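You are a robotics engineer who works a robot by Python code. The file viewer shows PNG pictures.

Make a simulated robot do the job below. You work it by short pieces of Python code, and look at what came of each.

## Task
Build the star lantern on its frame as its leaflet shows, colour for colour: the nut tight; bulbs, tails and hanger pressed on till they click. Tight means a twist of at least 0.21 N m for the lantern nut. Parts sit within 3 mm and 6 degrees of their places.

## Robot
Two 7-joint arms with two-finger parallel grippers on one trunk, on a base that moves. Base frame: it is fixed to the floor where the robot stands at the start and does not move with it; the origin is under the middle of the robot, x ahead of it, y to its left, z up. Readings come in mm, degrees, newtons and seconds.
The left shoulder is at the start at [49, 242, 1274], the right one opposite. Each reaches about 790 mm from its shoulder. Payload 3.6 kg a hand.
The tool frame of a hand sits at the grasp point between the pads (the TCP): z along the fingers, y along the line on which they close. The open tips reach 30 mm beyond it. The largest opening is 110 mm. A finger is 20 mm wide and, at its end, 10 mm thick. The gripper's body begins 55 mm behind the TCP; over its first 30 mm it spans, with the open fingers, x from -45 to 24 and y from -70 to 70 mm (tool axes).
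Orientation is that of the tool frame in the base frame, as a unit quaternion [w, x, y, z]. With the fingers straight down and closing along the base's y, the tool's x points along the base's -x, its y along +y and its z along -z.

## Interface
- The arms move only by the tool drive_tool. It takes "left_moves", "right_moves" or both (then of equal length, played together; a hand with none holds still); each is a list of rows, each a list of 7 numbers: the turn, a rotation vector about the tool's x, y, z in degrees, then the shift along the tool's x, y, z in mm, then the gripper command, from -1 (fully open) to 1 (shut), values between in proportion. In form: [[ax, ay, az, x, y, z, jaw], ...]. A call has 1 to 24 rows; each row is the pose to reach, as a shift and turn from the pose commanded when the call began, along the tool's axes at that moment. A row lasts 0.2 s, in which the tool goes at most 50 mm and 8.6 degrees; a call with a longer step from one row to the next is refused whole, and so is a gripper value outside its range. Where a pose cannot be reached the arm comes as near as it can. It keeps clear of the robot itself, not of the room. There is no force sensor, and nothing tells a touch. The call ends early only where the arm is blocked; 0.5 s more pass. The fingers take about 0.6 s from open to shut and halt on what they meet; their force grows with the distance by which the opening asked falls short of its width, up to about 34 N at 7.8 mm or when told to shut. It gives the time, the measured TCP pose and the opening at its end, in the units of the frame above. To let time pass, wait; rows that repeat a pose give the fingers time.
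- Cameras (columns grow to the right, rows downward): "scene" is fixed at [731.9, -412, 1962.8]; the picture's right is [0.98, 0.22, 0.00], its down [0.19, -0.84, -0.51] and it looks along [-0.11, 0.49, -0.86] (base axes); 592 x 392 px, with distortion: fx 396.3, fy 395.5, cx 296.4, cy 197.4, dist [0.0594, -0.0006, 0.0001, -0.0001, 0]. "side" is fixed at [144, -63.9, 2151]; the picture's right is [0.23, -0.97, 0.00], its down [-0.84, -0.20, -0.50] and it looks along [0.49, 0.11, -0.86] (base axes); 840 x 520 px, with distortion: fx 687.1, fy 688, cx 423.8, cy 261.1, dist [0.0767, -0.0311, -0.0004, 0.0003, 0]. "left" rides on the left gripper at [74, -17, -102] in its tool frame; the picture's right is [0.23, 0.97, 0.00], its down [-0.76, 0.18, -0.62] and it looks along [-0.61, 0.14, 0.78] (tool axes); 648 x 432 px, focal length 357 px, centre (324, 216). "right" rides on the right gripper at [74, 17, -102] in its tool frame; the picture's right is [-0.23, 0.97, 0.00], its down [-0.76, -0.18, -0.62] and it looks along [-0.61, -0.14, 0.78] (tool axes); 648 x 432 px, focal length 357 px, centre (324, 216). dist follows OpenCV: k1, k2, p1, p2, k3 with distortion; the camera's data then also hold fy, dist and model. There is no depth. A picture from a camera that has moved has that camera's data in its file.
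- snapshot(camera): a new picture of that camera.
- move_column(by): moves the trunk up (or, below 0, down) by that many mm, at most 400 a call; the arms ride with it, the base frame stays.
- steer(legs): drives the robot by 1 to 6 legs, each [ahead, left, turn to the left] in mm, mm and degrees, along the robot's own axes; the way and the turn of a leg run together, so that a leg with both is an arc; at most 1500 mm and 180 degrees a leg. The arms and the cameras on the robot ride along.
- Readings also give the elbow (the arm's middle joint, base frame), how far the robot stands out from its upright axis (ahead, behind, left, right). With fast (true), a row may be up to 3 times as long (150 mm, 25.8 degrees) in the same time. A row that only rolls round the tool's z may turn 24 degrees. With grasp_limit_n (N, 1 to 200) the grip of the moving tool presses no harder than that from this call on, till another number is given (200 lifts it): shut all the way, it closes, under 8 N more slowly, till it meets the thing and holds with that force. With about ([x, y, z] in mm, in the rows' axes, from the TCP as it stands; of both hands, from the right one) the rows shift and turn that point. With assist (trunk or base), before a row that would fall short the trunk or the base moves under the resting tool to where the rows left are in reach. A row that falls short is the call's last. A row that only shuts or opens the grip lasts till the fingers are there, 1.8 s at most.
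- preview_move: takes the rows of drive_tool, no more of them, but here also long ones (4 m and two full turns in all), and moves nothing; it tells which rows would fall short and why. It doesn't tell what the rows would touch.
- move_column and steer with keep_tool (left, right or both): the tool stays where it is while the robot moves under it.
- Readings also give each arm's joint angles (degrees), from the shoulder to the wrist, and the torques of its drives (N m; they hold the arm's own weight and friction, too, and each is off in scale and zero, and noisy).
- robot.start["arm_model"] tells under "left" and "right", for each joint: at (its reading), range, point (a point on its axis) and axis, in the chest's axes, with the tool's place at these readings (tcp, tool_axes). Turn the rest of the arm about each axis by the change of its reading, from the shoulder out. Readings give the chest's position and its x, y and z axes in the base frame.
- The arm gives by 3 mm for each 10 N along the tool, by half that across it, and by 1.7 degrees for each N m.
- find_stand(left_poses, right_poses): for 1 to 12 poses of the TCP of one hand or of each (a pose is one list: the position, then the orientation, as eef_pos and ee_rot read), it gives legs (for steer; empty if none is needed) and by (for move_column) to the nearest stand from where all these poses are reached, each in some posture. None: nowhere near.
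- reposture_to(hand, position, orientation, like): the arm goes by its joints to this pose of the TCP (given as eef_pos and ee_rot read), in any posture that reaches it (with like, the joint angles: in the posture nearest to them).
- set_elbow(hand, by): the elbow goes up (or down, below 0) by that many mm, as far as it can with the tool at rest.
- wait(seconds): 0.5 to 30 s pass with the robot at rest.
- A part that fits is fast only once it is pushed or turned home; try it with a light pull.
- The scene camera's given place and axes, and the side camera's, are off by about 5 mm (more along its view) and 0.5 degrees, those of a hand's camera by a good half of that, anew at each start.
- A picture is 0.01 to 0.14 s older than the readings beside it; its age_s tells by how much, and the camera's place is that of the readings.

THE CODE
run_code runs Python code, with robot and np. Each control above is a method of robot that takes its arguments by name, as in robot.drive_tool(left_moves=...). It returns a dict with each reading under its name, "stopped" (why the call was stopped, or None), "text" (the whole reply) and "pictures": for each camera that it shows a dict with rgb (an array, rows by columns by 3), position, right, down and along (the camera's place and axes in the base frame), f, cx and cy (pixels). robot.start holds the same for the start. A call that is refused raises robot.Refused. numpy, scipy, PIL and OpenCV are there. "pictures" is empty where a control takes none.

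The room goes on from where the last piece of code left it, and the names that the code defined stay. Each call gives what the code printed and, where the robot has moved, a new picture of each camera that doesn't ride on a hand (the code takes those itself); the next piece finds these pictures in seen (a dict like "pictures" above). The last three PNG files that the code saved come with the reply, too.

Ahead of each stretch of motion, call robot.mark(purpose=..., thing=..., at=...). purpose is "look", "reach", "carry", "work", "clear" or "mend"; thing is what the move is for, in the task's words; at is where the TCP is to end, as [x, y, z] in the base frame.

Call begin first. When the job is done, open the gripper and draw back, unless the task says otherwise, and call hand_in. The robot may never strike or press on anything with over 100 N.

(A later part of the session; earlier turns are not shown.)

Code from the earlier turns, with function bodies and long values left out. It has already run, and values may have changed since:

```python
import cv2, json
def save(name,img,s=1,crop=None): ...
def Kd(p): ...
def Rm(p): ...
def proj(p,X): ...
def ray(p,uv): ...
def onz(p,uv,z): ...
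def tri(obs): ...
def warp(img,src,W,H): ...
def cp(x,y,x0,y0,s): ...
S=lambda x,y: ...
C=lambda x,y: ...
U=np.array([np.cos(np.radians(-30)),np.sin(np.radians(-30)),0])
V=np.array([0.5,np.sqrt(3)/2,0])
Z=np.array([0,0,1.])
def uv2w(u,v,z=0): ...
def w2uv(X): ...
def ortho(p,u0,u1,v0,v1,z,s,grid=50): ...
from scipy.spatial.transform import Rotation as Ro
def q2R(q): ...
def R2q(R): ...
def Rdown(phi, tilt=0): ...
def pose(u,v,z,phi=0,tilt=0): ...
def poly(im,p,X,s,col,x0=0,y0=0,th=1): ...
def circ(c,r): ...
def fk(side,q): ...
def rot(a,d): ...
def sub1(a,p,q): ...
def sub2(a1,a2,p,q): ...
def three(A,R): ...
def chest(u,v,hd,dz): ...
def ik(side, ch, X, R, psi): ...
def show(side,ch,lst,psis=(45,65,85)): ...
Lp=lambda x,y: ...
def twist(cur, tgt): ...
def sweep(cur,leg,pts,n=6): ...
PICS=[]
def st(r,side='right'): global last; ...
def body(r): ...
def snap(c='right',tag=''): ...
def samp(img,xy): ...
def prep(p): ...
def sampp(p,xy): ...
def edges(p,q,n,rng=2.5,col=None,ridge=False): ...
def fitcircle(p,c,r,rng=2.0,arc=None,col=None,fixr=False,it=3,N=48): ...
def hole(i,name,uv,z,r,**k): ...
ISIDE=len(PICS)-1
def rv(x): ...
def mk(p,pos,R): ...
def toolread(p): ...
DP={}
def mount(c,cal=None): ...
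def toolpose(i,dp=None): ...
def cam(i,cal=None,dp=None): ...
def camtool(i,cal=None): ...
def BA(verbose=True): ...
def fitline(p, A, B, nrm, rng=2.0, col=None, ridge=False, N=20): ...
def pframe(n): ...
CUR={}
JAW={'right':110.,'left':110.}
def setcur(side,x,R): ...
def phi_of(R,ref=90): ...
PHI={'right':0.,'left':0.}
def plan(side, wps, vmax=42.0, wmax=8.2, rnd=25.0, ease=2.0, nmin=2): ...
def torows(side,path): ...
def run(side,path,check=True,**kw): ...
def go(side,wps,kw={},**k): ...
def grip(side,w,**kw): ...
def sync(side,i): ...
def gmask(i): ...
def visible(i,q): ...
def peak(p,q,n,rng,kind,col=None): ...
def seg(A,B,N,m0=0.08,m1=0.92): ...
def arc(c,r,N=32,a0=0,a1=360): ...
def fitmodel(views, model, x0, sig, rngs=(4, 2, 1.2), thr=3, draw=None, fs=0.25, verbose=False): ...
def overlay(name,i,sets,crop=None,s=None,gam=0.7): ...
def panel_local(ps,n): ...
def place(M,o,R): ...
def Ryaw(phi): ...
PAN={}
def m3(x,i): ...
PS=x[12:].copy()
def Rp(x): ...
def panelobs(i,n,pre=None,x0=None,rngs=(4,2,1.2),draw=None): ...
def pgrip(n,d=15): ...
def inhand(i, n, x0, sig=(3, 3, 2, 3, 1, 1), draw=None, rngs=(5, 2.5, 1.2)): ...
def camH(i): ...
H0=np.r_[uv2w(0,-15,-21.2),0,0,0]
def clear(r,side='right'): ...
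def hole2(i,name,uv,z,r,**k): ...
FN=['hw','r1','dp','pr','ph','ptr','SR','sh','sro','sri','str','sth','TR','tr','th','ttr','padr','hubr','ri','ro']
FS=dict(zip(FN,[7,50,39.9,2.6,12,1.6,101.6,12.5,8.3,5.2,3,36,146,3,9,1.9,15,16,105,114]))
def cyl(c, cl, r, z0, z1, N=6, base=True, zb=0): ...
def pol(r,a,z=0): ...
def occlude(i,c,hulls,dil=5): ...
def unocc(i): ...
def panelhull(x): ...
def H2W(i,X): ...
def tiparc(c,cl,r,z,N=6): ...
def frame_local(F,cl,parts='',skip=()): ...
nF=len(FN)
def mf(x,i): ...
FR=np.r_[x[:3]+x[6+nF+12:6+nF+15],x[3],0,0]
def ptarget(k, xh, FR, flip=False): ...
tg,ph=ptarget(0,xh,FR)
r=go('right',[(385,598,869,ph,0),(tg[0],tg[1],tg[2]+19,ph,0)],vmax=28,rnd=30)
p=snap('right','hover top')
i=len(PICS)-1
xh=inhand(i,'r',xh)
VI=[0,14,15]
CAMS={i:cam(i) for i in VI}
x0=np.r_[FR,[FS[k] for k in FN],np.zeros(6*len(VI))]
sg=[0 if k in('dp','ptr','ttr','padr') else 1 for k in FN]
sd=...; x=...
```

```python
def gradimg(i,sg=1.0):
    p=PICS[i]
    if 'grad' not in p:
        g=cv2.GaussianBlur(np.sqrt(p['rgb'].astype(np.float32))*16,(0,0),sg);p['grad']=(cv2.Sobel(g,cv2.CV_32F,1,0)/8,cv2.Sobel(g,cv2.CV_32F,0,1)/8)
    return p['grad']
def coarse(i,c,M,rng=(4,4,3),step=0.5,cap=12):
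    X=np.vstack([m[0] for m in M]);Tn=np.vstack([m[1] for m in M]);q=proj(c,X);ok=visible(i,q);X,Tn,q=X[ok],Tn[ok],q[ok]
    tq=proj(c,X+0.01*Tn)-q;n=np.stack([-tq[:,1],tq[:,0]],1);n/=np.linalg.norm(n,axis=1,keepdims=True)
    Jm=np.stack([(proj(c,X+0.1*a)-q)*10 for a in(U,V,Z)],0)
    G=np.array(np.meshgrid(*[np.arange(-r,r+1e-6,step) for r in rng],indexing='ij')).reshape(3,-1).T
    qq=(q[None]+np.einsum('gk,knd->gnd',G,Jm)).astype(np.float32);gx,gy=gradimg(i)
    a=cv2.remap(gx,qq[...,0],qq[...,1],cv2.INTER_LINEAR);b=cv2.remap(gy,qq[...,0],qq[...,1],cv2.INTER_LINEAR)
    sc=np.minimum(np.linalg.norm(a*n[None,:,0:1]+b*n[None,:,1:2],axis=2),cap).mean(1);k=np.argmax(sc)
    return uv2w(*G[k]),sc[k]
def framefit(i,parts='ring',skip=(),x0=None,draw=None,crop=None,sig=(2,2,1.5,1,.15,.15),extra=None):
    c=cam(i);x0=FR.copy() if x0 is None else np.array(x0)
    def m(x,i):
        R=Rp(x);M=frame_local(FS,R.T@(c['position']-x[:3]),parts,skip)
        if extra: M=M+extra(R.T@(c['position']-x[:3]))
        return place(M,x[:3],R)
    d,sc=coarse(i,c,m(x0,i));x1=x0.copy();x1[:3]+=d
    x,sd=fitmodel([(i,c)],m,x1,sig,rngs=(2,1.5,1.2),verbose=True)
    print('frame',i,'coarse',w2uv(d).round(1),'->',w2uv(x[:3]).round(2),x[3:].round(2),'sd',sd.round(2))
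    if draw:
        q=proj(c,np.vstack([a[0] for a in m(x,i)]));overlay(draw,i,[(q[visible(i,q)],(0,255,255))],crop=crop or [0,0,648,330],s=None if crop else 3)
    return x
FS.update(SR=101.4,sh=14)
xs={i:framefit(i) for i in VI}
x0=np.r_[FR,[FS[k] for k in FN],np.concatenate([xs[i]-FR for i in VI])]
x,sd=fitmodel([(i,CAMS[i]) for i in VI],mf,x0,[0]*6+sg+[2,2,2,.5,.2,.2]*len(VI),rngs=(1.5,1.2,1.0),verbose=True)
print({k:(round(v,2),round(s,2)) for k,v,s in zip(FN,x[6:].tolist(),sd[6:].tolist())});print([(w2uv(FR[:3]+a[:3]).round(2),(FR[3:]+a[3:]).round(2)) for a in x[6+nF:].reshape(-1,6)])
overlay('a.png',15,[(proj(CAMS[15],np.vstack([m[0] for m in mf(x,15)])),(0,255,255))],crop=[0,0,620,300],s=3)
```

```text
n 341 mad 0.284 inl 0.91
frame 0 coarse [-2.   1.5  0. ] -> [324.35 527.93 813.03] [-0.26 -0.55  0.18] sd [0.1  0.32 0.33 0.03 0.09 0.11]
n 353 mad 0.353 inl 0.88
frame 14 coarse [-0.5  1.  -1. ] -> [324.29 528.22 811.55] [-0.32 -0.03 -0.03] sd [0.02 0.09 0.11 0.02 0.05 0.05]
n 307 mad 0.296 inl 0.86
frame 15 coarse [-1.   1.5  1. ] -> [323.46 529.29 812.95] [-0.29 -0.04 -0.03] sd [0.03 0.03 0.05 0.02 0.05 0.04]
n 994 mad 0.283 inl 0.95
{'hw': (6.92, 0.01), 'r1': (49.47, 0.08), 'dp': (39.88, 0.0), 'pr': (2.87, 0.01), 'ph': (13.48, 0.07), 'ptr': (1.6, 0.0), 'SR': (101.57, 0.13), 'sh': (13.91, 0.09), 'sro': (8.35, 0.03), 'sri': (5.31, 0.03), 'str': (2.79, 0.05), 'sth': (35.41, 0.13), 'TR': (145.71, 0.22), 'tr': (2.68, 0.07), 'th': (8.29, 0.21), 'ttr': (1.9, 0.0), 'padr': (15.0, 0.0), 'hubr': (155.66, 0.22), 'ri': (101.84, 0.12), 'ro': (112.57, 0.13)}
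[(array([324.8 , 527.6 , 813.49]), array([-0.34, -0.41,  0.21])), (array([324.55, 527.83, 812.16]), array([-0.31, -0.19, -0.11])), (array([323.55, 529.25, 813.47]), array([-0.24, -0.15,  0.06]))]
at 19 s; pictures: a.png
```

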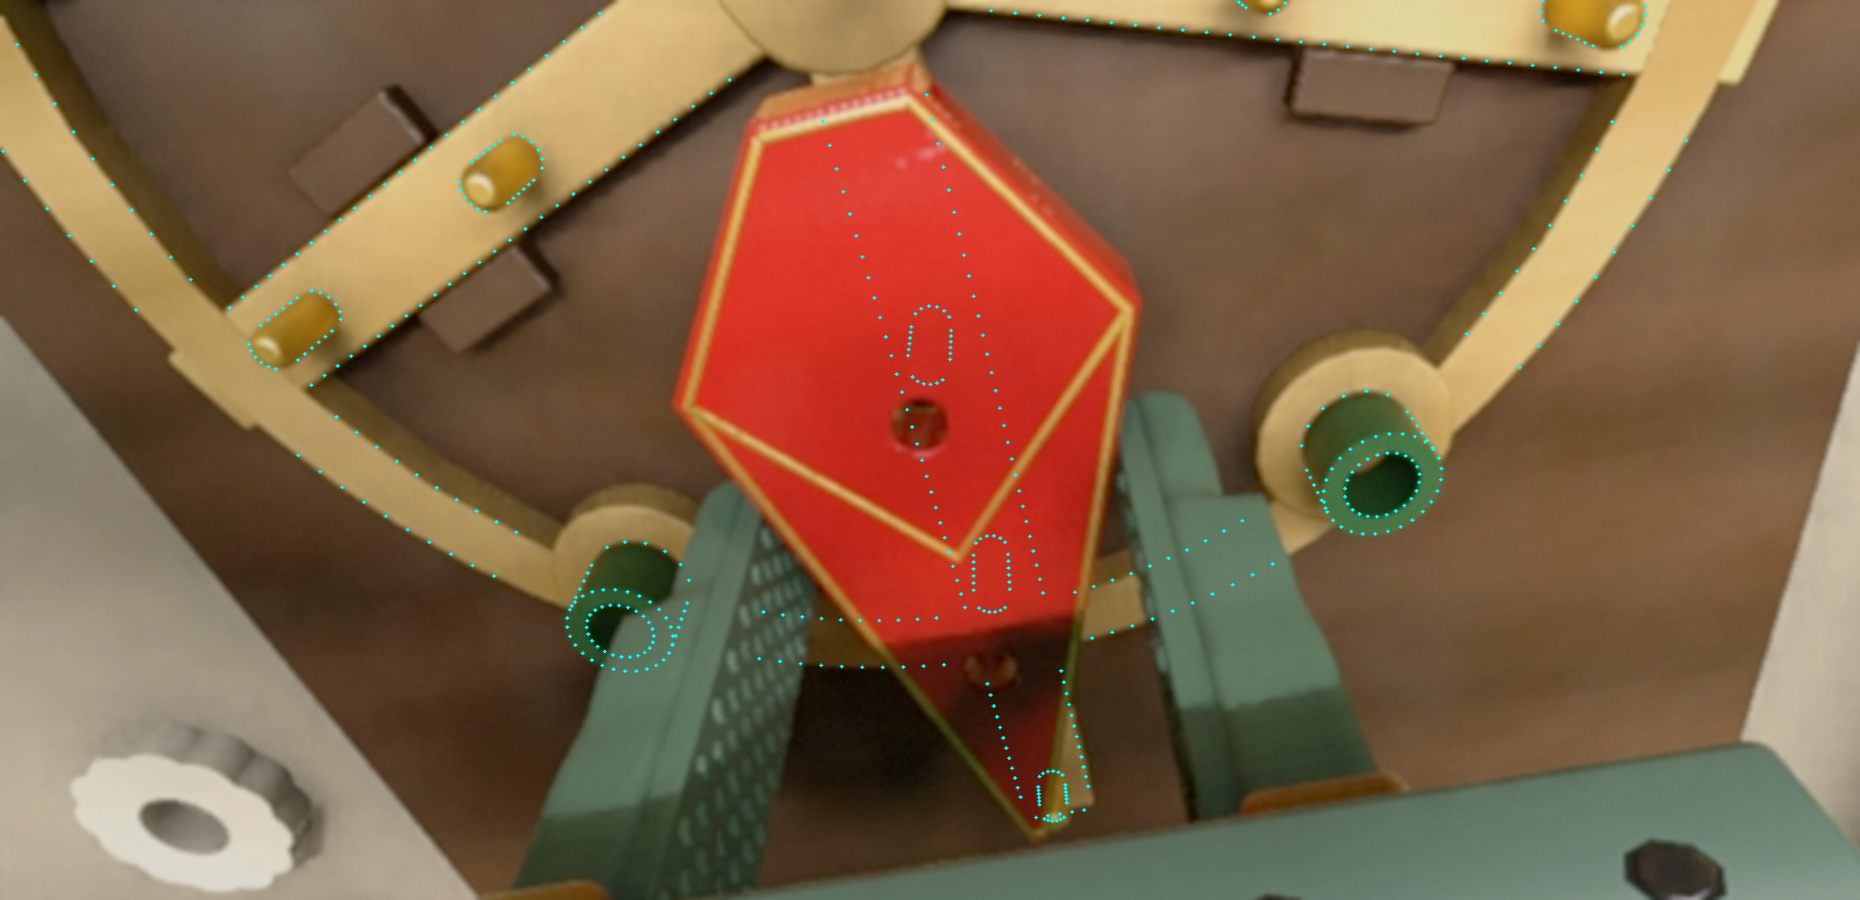

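```python
FS.update(dict(zip(FN,x[6:6+nF].tolist())))
FR=np.r_[uv2w(324.2,528.2,812.8),-0.3,0,0]
def relock(i,xs):
    # shift picture i's hand pose so that the frame it saw at xs stands at FR
    x,Rt=toolpose(i);A=Rp(FR)@Rp(xs).T;xn=FR[:3]+A@(x-xs[:3]);Rn=A@Rt;x0,R0=PICS[i]['read']
    DP[i]=np.r_[xn-x0,np.degrees(Ro.from_matrix(Rn@R0.T).as_rotvec())];print('hand',w2uv(xn).round(2),round(phi_of(Rn),2),'dp',w2uv(DP[i][:3]).round(2),w2uv(DP[i][3:]).round(2))
relock(15,framefit(15));sync('right',15)
tg,ph=ptarget(0,xh,FR);print(tg,ph)
x_,R_=CUR['right'];c=w2uv(x_)
r=go('right',[(tg[0],tg[1],tg[2]+16,ph,0),(tg[0],tg[1],tg[2]+0.8,ph,0)],vmax=4,rnd=1.5,ease=1.5)
p=snap('right','red down');save('r.png',p['rgb'],2);i=len(PICS)-1
xh2=inhand(i,'r',xh);occlude(i,camH(i),[panelhull(xh2)]);relock(i,framefit(i))
def relframe(i,xh,k):
    h=H2W(i,[xh[:3],xh[:3]+Rp(xh)@[PS[9],0,0]]);l=(h-FR[:3])@Ryaw(FR[3]+72*k);print('holes in spoke axes',l.round(2).tolist());return l
relframe(i,xh2,0)
```

```text
n 308 mad 0.282 inl 0.92
frame 15 coarse [-0.5  1.   0.5] -> [323.55 529.25 813.47] [-0.24 -0.15  0.06] sd [0.03 0.03 0.05 0.02 0.05 0.04]
hand [324.71 593.78 865.32] -0.44 dp [ 0.66 -1.19 -0.5 ] [ 0.15 -0.06 -0.06]
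sync: actual-assumed [ 0.31 -0.17  0.68] [ 0.33  0.   -0.01]
[324.13784596 593.7880747  846.59182691] -0.42155952472640756
right t 20.5 stop None tcp [323.8 594.4 846.5] phi -0.41 zax [-0.37 -0.18] w 45.3 q [63.5, 12.5, -52.9, 79.1, 97.3, -132.8, 98.1] elb [521. 392. 979.]
pic 16 right red down
n 188 mad 0.184 inl 0.85
in hand [  0.44 -16.11 -21.82] [0.09 0.03 0.34] sd [0.02 0.02 0.05 0.02 0.07 0.11]
n 318 mad 0.281 inl 0.91
frame 16 coarse [-1.  1.  0.] -> [323.21 529.09 813.09] [-0.31 -0.14 -0.07] sd [0.03 0.02 0.05 0.02 0.04 0.03]
hand [324.58 594.01 846.55] -0.42 dp [ 1.02 -0.97 -0.13] [0.14 0.07 0.01]
holes in spoke axes [[49.68, -0.27, 11.94], [89.54, -0.29, 11.93]]
at 20 s; pictures: scene, side, r.png
```

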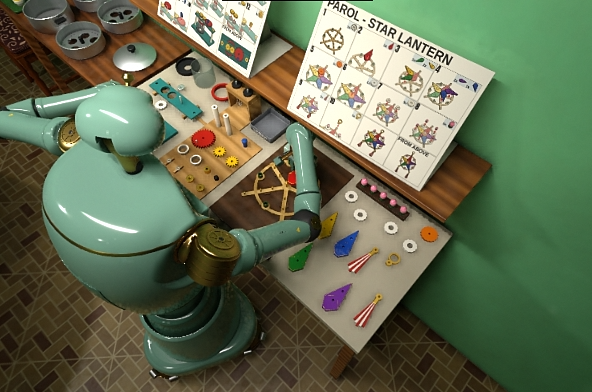

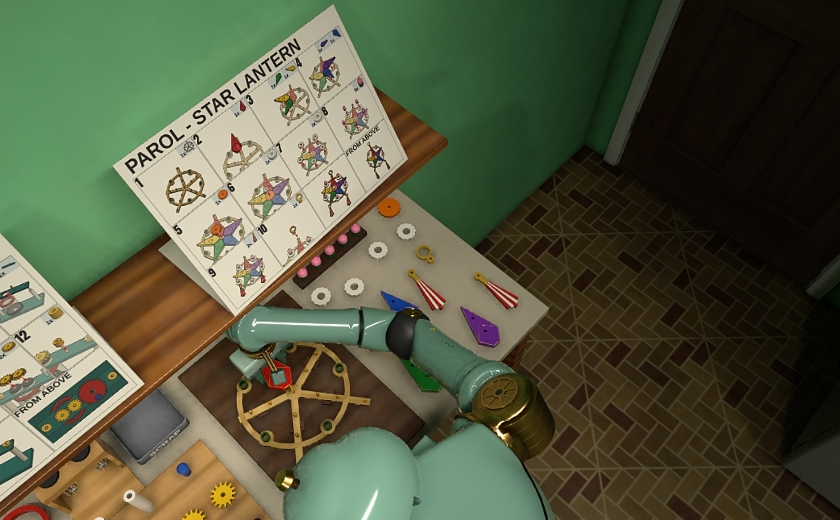

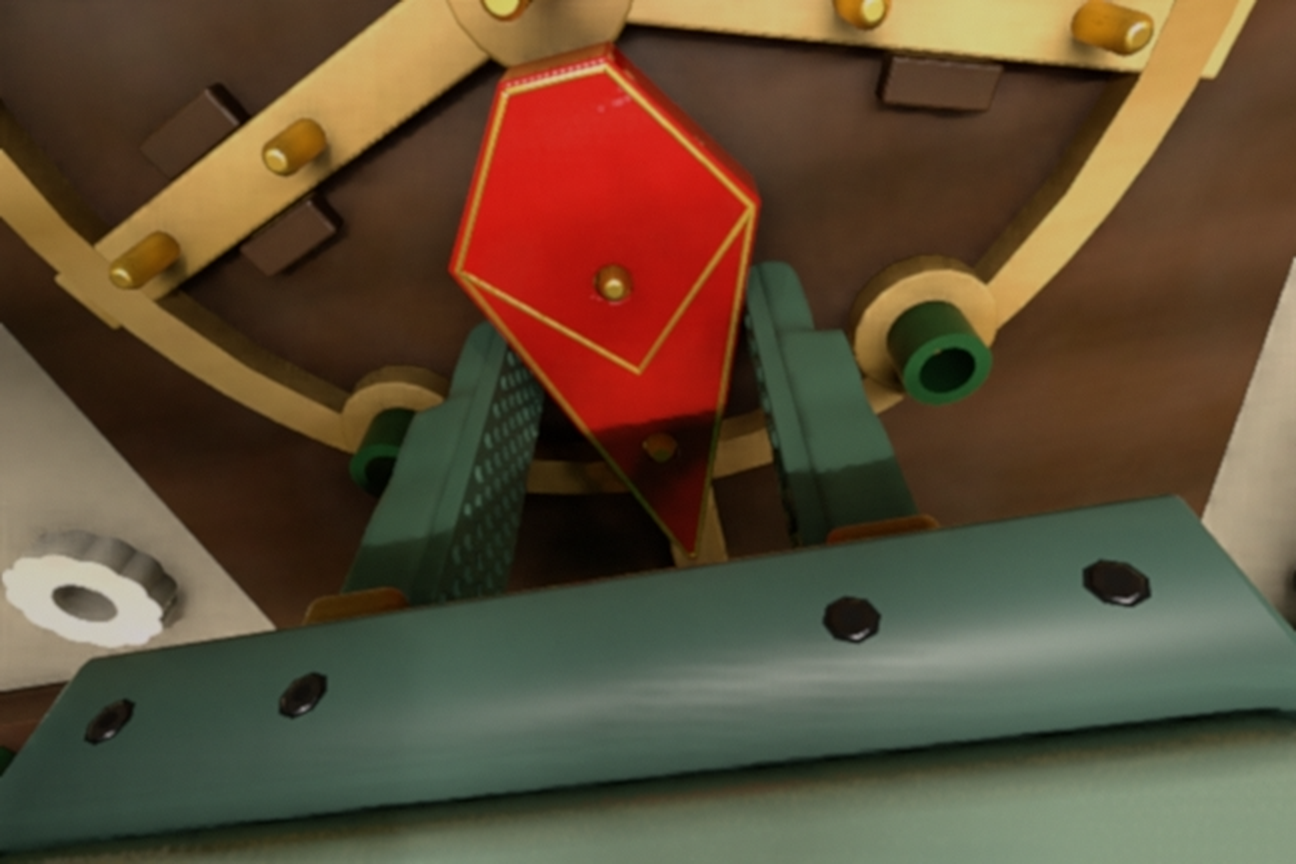

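```python
sync('right',16)
for n in 'gpby':
    o,ex,ey=pframe(n);PAN[n]=np.r_[o,np.degrees(np.arctan2(ex@-U,ex@V))]
def here(side='right'): return w2uv(CUR[side][0])
c=here();robot.mark(purpose='clear',thing='red star point',at=uv2w(c[0],c[1],868).round().tolist())
grip('right',58)
g=pgrip('y');ph=PAN['y'][3];robot.mark(purpose='reach',thing='yellow star point',at=uv2w(g[0],g[1],830).round().tolist())
r=go('right',[(c[0],c[1],870,-0.4,58),(g[0],g[1],866,ph,58),(g[0],g[1],830,ph,58)],vmax=32,rnd=14,ease=2.5)
r=grip('right',0,grasp_limit_n=15)
p=snap('right','grip yellow');save('r.png',p['rgb'],2);i=len(PICS)-1
xh=inhand(i,'y',np.r_[uv2w(0.3,-15.8,-21.8),0,0,0],draw='a.png')
```

```text
sync: actual-assumed [ 0.44  0.22 -0.85] [-0.04  0.46  0.  ]
right t 21.1 stop None tcp [322.4 596.  846.7] phi -0.41 zax [-0.37 -0.18] w 58.1 q [63.5, 12.6, -53.0, 79.3, 97.4, -132.8, 98.3] elb [521. 392. 979.]
right t 23.7 stop None tcp [518.  511.2 830.9] phi 5.92 zax [ 0.2 -0.1] w 58.1 q [42.8, 44.1, -37.3, 107.5, 103.5, -132.2, 82.7] elb [684. 279. 962.]
right t 24.8 stop None tcp [517.6 511.2 831.3] phi 5.76 zax [ 0.31 -0.16] w 45.9 q [43.0, 44.2, -37.5, 107.5, 103.6, -132.3, 82.9] elb [684. 280. 969.]
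pic 17 right grip yellow
n 191 mad 0.319 inl 0.81
in hand [  0.56 -15.14 -22.47] [-0.09  0.22  2.42] sd [0.05 0.05 0.13 0.05 0.13 0.24]
at 25 s; pictures: scene, side, r.png, a.png
```

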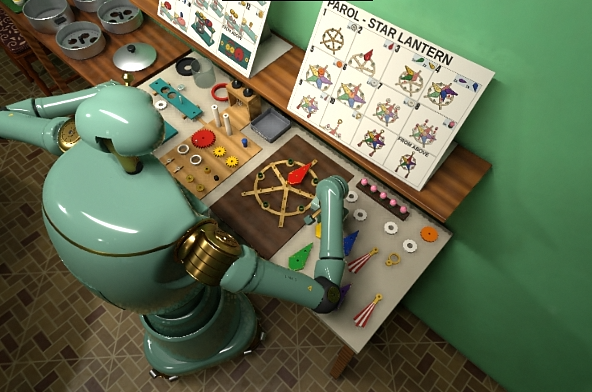

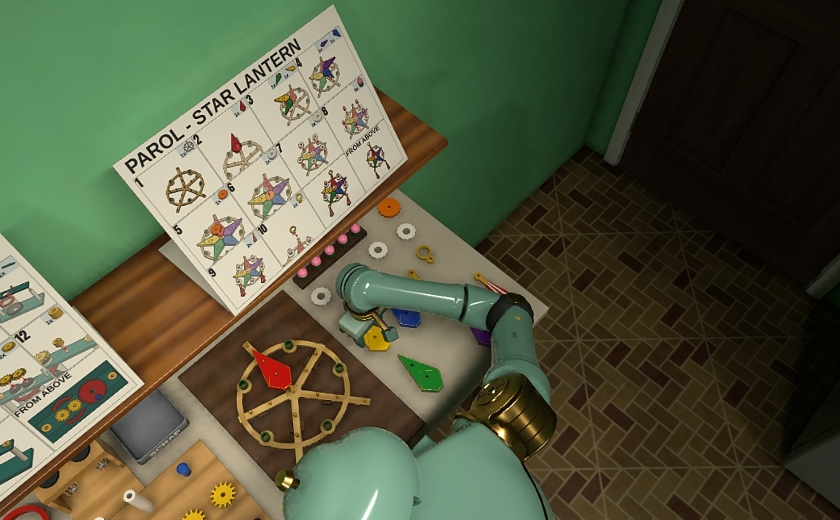

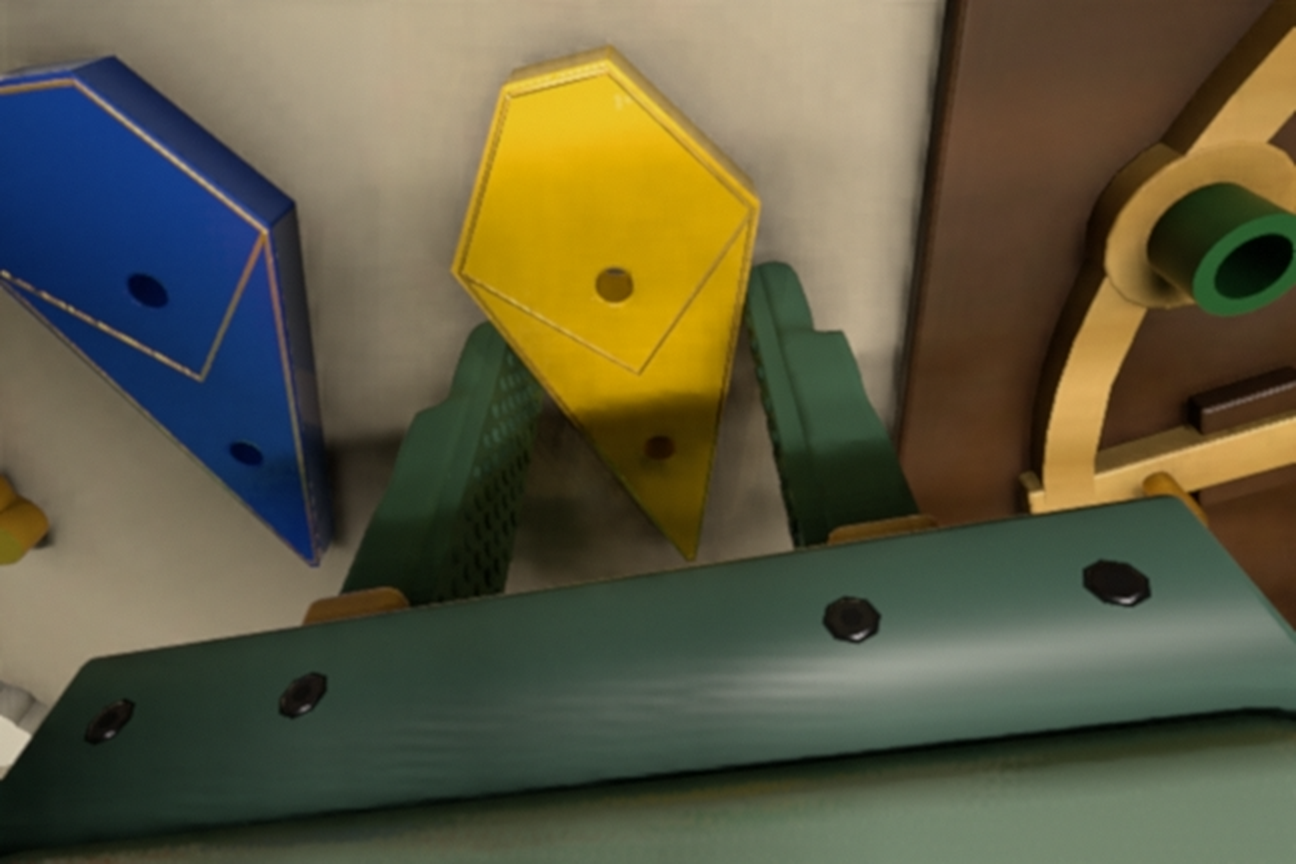

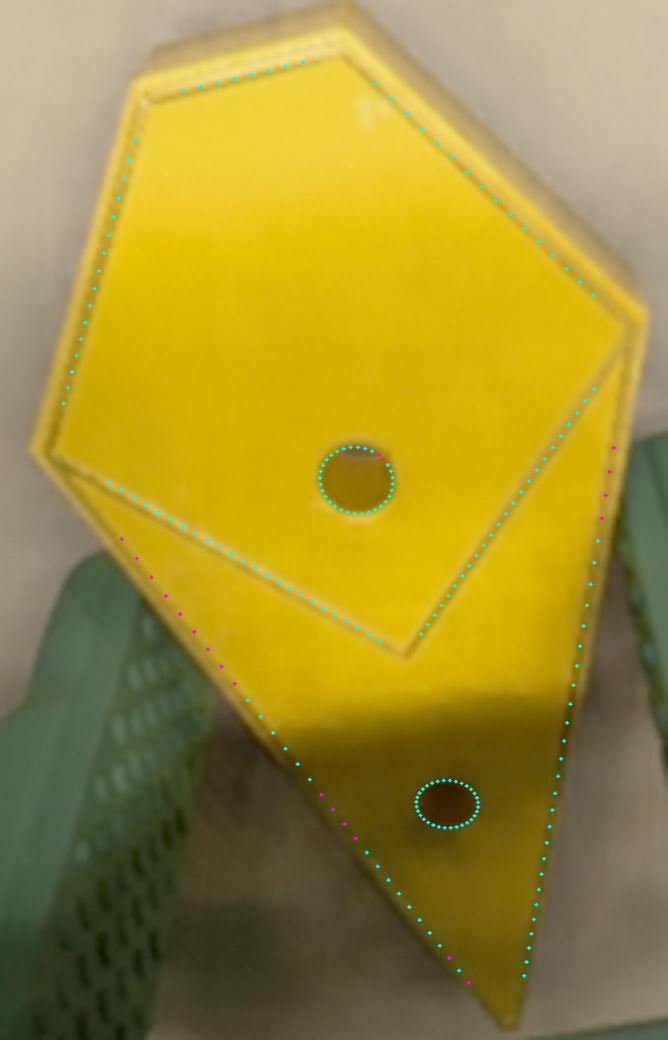

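```python
PO=np.array([28.3,1.0])
def outline_local(po):
    out=[]
    for s in(-1,1): out.append((*seg([-9,s*po[0],0],[78,s*po[1],0],40,0.03,0.95),'edge',None))
    return out+[(*arc([0,0,0],PS[8],40),'edge',None),(*arc([PS[9],0,0],PS[8],40),'edge',None)]
xr=inhand(11,'r',H0)
x,sd=fitmodel([(11,camH(11))],lambda x,i:place(outline_local(x),xr[:3],Rp(xr)),PO,[1,1],rngs=(1.5,1.2),verbose=True);print(x);PO=x
_pl=panel_local
def panel_local(ps,n): return outline_local(PO) if n=='y' else _pl(ps,n)
xh=inhand(17,'y',np.r_[uv2w(0.4,-15.6,-21.8),0,0.1,0.35],sig=(3,3,1,3,.1,.1),rngs=(2.5,1.5,1.2),draw='a.png')
panelobs(17,'b',rngs=(4,2,1.2));print(w2uv(PAN['b'][:3]),w2uv(toolpose(17)[0]))
tg,ph=ptarget(1,xh,FR);print(tg,ph)
```

```text
n 187 mad 0.155 inl 0.93
in hand [  0.43 -16.03 -21.82] [0.22 0.11 0.4 ] sd [0.02 0.01 0.04 0.02 0.06 0.1 ]
n 124 mad 0.444 inl 0.86
[28.18688843  0.6486655 ]
n 143 mad 0.381 inl 0.9
in hand [  0.26 -16.02 -21.15] [-0.29 -0.02 -0.32] sd [0.12 0.12 0.28 0.07 0.18 0.45]
n 186 mad 0.148 inl 0.99
17 b [606.51 487.32 809.37] [-0.6  -0.12  0.13]
[607.82704754 487.05605983 808.59157955] [518.10944144 512.15976126 831.21916384]
[261.90997369 548.43908682 845.945799  ] 71.99471528753132
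at 25 s; pictures: a.png
```

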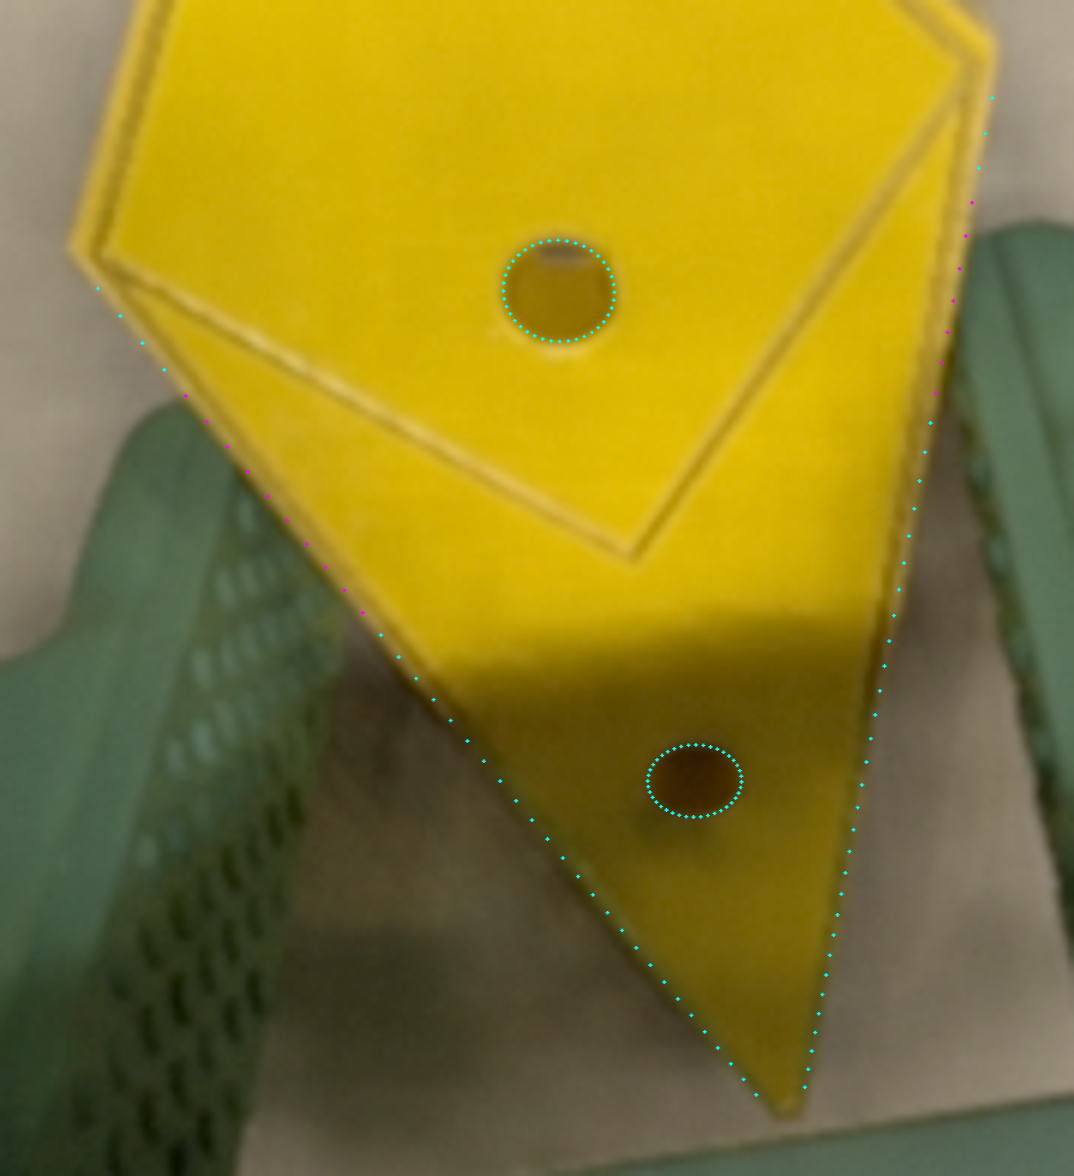

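```python
_outl=outline_local
def outline_local(po): return _outl(po)[2:]
xh=inhand(17,'y',np.r_[uv2w(0.4,-15.6,-21.85),0,0.1,0.35],sig=(3,3,0,3,0,0),rngs=(2.5,1.5,1.2))
def polydist(P2,q):
    d=cv2.pointPolygonTest(np.float32(P2).reshape(-1,1,2),(float(q[0]),float(q[1])),True);return max(-d,0)
def checkpath(path,hull=None,obst=None,side='right'):
    # hull: points of the held part in the H frame. obst: list of (xy, radius, top z)
    obst=obst or [(FR[:2],3,FR[2]+35.5)]
    xs=[CUR[side]]+[(a[0],a[1]) for a in path];ws=[JAW[side]]+[a[2] for a in path];ms=[];mo=[]
    for k in range(len(xs)-1):
        for f in(0.25,0.5,0.75,1):
            x=xs[k][0]*(1-f)+xs[k+1][0]*f;R=xs[k][1]@Ro.from_rotvec(Ro.from_matrix(xs[k][1].T@xs[k+1][1]).as_rotvec()*f).as_matrix();W=w2uv(x-190*R[:,2])
            ms.append(np.hypot(max(560-W[1],0),max(1125-W[2],0))-48)
            h=(ws[k+1] or last[side+'_grip_width'])/2
            bodies=[x+np.array([[a,s*(h+b),30] for a in(-10,10) for b in(0,11)])@R.T for s in(-1,1)]
            if hull is not None: bodies.append(x+(hull@Rdown(0))@R.T)
            mo.append(min(np.hypot(max(polydist(cv2.convexHull(np.float32(B[:,:2])),o)-r_,0),max(B[:,2].min()-zt,0)) for B in bodies for o,r_,zt in obst))
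    print('rows',len(path),'min shelf',round(min(ms),1),'min obstacle',round(min(mo),1),'at row',np.argmin(mo)/4)
tg,ph=ptarget(1,xh,FR);c=here()
path=plan('right',[(c[0]-3,c[1]-2,878,10,0),(330,488,893,55,0),(tg[0]-6,tg[1]-3,873,ph,0),(tg[0],tg[1],tg[2]+19.5,ph,0)],vmax=36,rnd=30)
checkpath(path,panelhull(xh));print([w2uv(a[0]).round().tolist()+[round(a[3])] for a in path])
```

```text
n 79 mad 0.419 inl 0.95
in hand [  0.39 -15.63 -21.85] [-0.21  0.1   0.35] sd [0.08 0.06 0.   0.15 0.   0.  ]
rows 12 min shelf 16.1 min obstacle 0.0 at row 9.5
[[520.0, 511.0, 838.0, 7], [517.0, 509.0, 863.0, 9], [491.0, 506.0, 880.0, 16], [460.0, 502.0, 883.0, 24], [428.0, 499.0, 885.0, 31], [396.0, 495.0, 888.0, 39], [365.0, 492.0, 890.0, 47], [333.0, 493.0, 891.0, 54], [304.0, 508.0, 886.0, 61], [278.0, 528.0, 879.0, 67], [260.0, 544.0, 872.0, 71], [262.0, 548.0, 866.0, 72]]
at 25 s; pictures: none, as the robot has not moved
```

```python
path=plan('right',[(c[0]-3,c[1]-2,878,10,0),(345,470,890,50,0),(250,500,884,68,0),(tg[0]-2,tg[1],872,ph,0),(tg[0],tg[1],tg[2]+19.5,ph,0)],vmax=36,rnd=40)
checkpath(path,panelhull(xh));print([w2uv(a[0]).round().tolist()+[round(a[3])] for a in path])
```

```text
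rows 12 min shelf 16.9 min obstacle 6.8 at row 6.0
[[520.0, 511.0, 839.0, 7], [515.0, 509.0, 865.0, 10], [485.0, 502.0, 880.0, 17], [450.0, 494.0, 883.0, 26], [415.0, 486.0, 885.0, 34], [381.0, 478.0, 888.0, 42], [345.0, 475.0, 889.0, 50], [310.0, 481.0, 888.0, 57], [276.0, 493.0, 885.0, 63], [255.0, 518.0, 879.0, 69], [260.0, 544.0, 872.0, 72], [262.0, 548.0, 866.0, 72]]
at 25 s; pictures: none, as the robot has not moved
```

```python
PLACED={0:'r'}
def seatpose(k): return np.r_[FR[:3]+Ryaw(FR[3])@pol(FS['r1'],72*k,12),FR[3]+72*k,0,0]
def placed_extra(cl):
    out=[]
    for k,n in PLACED.items():
        if n!='y': out+=[m for m in place(_pl(PS,n),pol(FS['r1'],72*k,12),rot(Z,72*k)) if m[2]=='ridge']
    return out
def look(tag,n=None,xh=None,k=None,draw='a.png'):
    p=snap('right',tag);i=len(PICS)-1;save('r.png',p['rgb'],2);hulls=[]
    if n:
        xh=inhand(i,n,xh,**(dict(sig=(3,3,0,3,0,0),rngs=(2.5,1.5,1.2)) if n=='y' else dict(rngs=(3,2,1.2))));hulls=[H2W(i,panelhull(xh))]
    occlude(i,cam(i),hulls+[panelhull(seatpose(k_)) for k_ in PLACED],dil=9)
    relock(i,framefit(i,skip=tuple(PLACED),draw=draw));sync('right',i)
    if n: relframe(i,xh,k)
    return i,xh
robot.mark(purpose='carry',thing='yellow star point',at=uv2w(*tg).round().tolist())
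r=run('right',path);print(clear(r))
i,xh=look('hover yellow','y',xh,1)
```

```text
right t 27.7 stop None tcp [258.9 550.6 866.2] phi 71.74 zax [ 0.27 -0.43] w 45.9 q [66.8, 8.3, -61.2, 85.1, 104.9, -136.3, 42.3] elb [496. 400. 992.]
(np.float64(21.3), np.float64(42.8), np.float64(153.7))
pic 18 right hover yellow
n 80 mad 0.153 inl 1.0
in hand [  0.37 -15.5  -21.85] [-0.12  0.1   0.35] sd [0.02 0.01 0.   0.04 0.   0.  ]
n 225 mad 0.322 inl 0.84
frame 18 coarse [-3. -0.  0.] -> [321.39 528.31 813.18] [-0.21 -0.1  -0.23] sd [0.06 0.03 0.1  0.02 0.06 0.08]
hand [262.45 549.92 866.42] 71.69 dp [ 3.05 -0.11 -0.09] [ 0.1   0.23 -0.09]
sync: actual-assumed [0.2  1.71 0.27] [-0.34 -0.07 -0.22]
holes in spoke axes [[49.87, -1.49, 31.82], [89.73, -1.58, 31.77]]
at 28 s; pictures: scene, side, r.png, a.png
```

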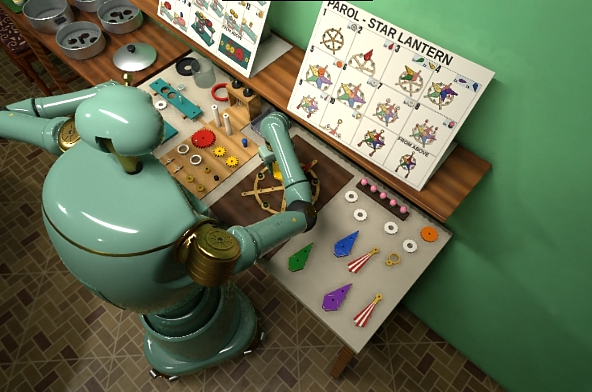

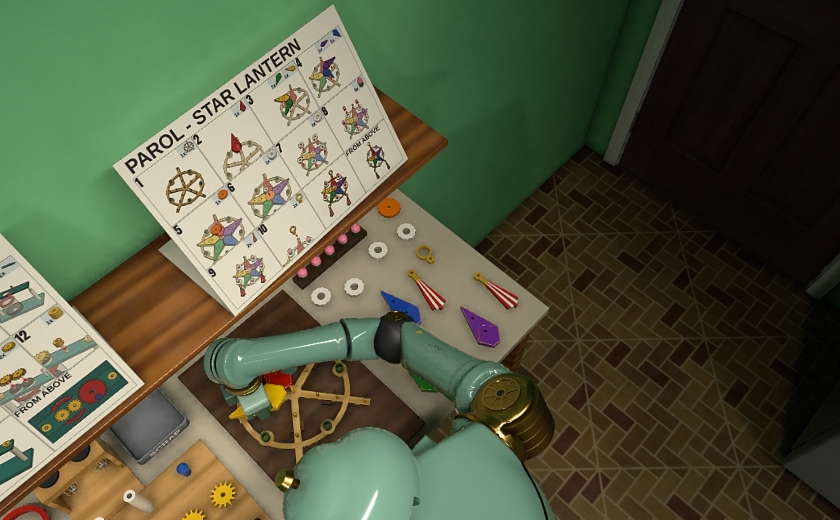

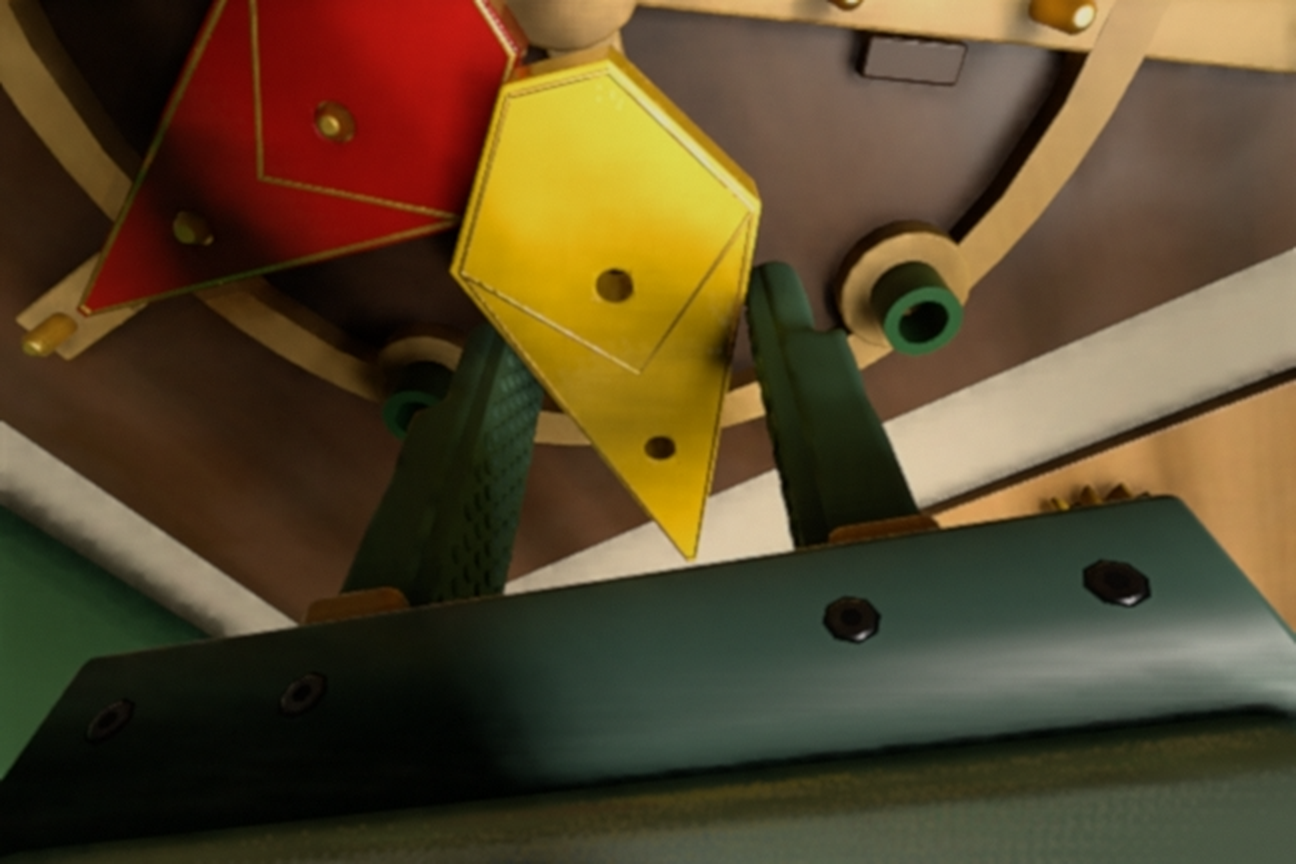

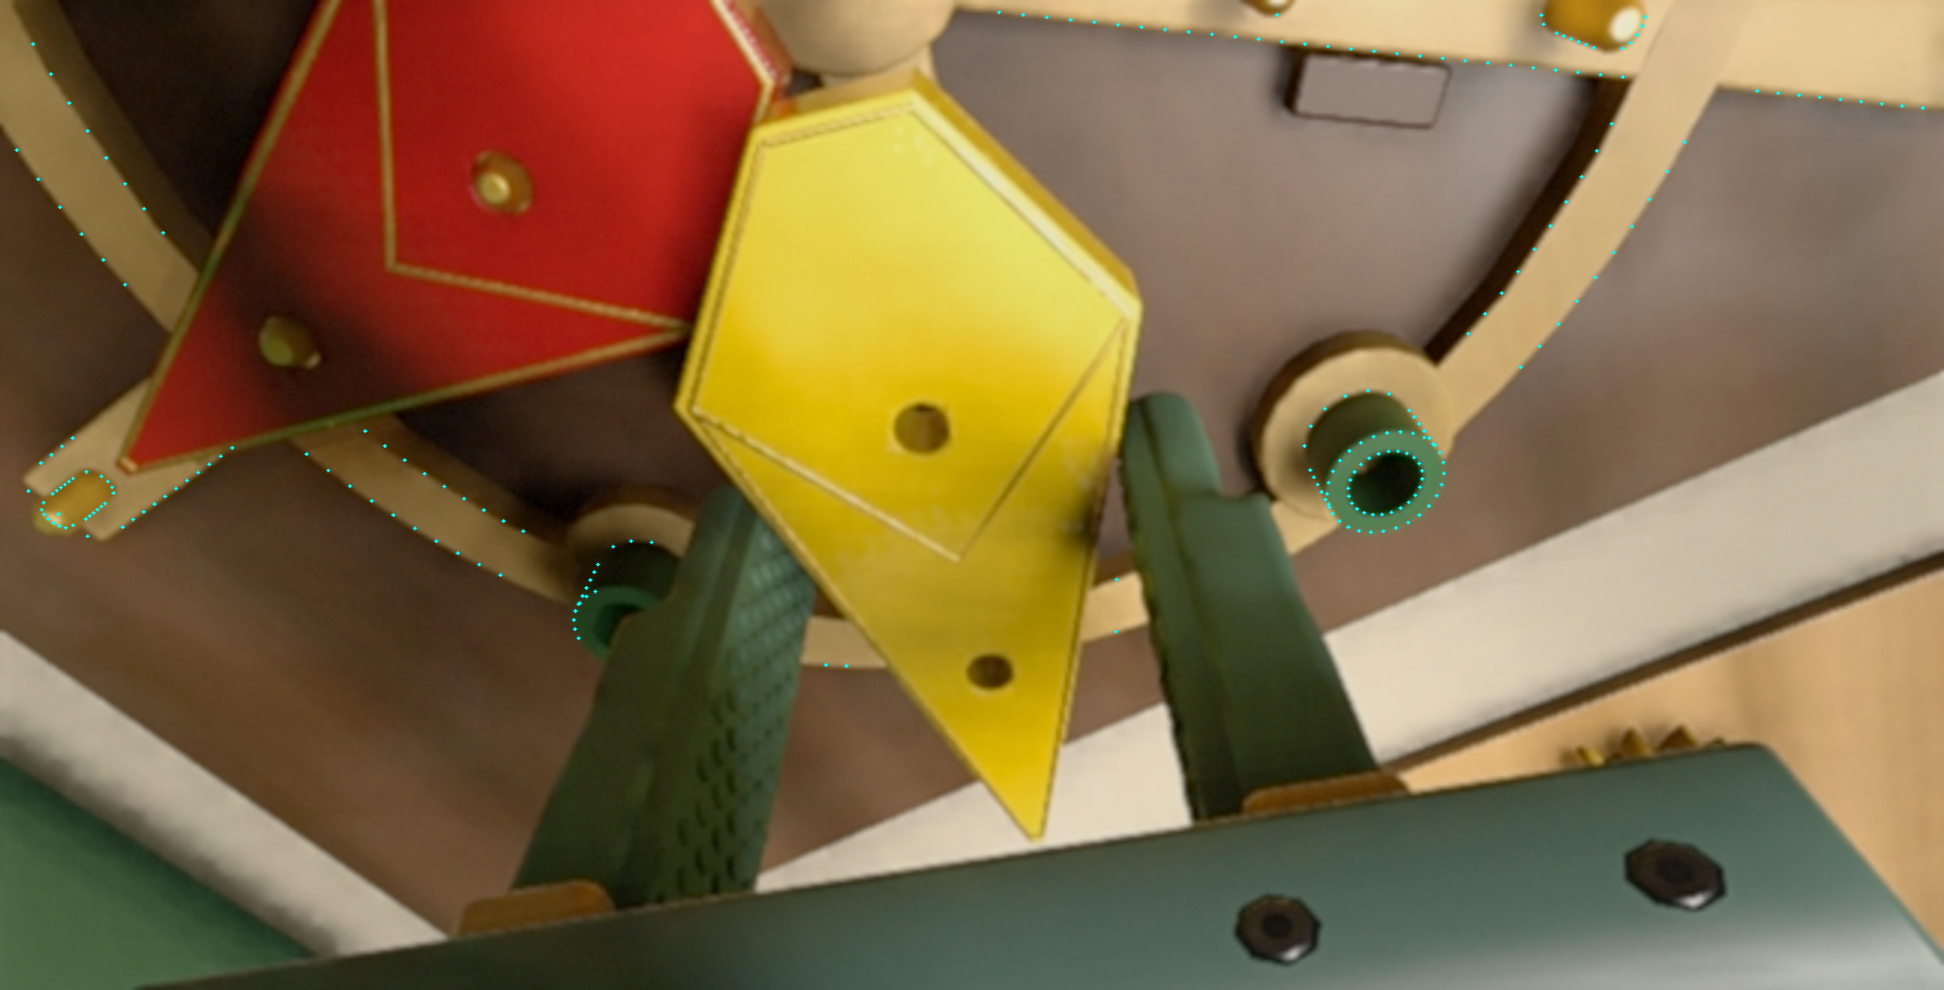

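```python
FS['th']=11
def seat(k,n,xh):
    tg,ph=ptarget(k,xh,FR);ph=(ph-PHI['right']+180)%360-180+PHI['right']
    r=go('right',[(tg[0],tg[1],tg[2]+17,ph,0),(tg[0],tg[1],tg[2]+0.6,ph,0)],vmax=4,rnd=1.0,ease=1.5)
    return look(n+' down',n,xh,k)
i,xh=seat(1,'y',xh)
```

```text
right t 29.4 stop None tcp [259.3 547.9 847.6] phi 71.84 zax [0.22 0.14] w 45.6 q [64.0, 8.3, -60.9, 85.0, 100.0, -133.7, 39.5] elb [497. 398. 982.]
pic 19 right y down
n 69 mad 0.427 inl 0.77
in hand [  0.42 -15.38 -21.85] [-0.11  0.1   0.35] sd [0.08 0.06 0.   0.13 0.   0.  ]
n 231 mad 0.321 inl 0.86
frame 19 coarse [-3.  -0.  -0.5] -> [321.32 528.14 813.  ] [-0.29 -0.   -0.22] sd [0.04 0.03 0.09 0.02 0.04 0.06]
hand [262.34 547.86 847.69] 71.81 dp [3.02 0.08 0.04] [ 0.    0.22 -0.01]
sync: actual-assumed [-0.05 -0.36  0.44] [ 0.11  0.05 -0.01]
holes in spoke axes [[49.56, 0.27, 13.02], [89.41, 0.27, 13.14]]
at 29 s; pictures: scene, side, r.png, a.png
```

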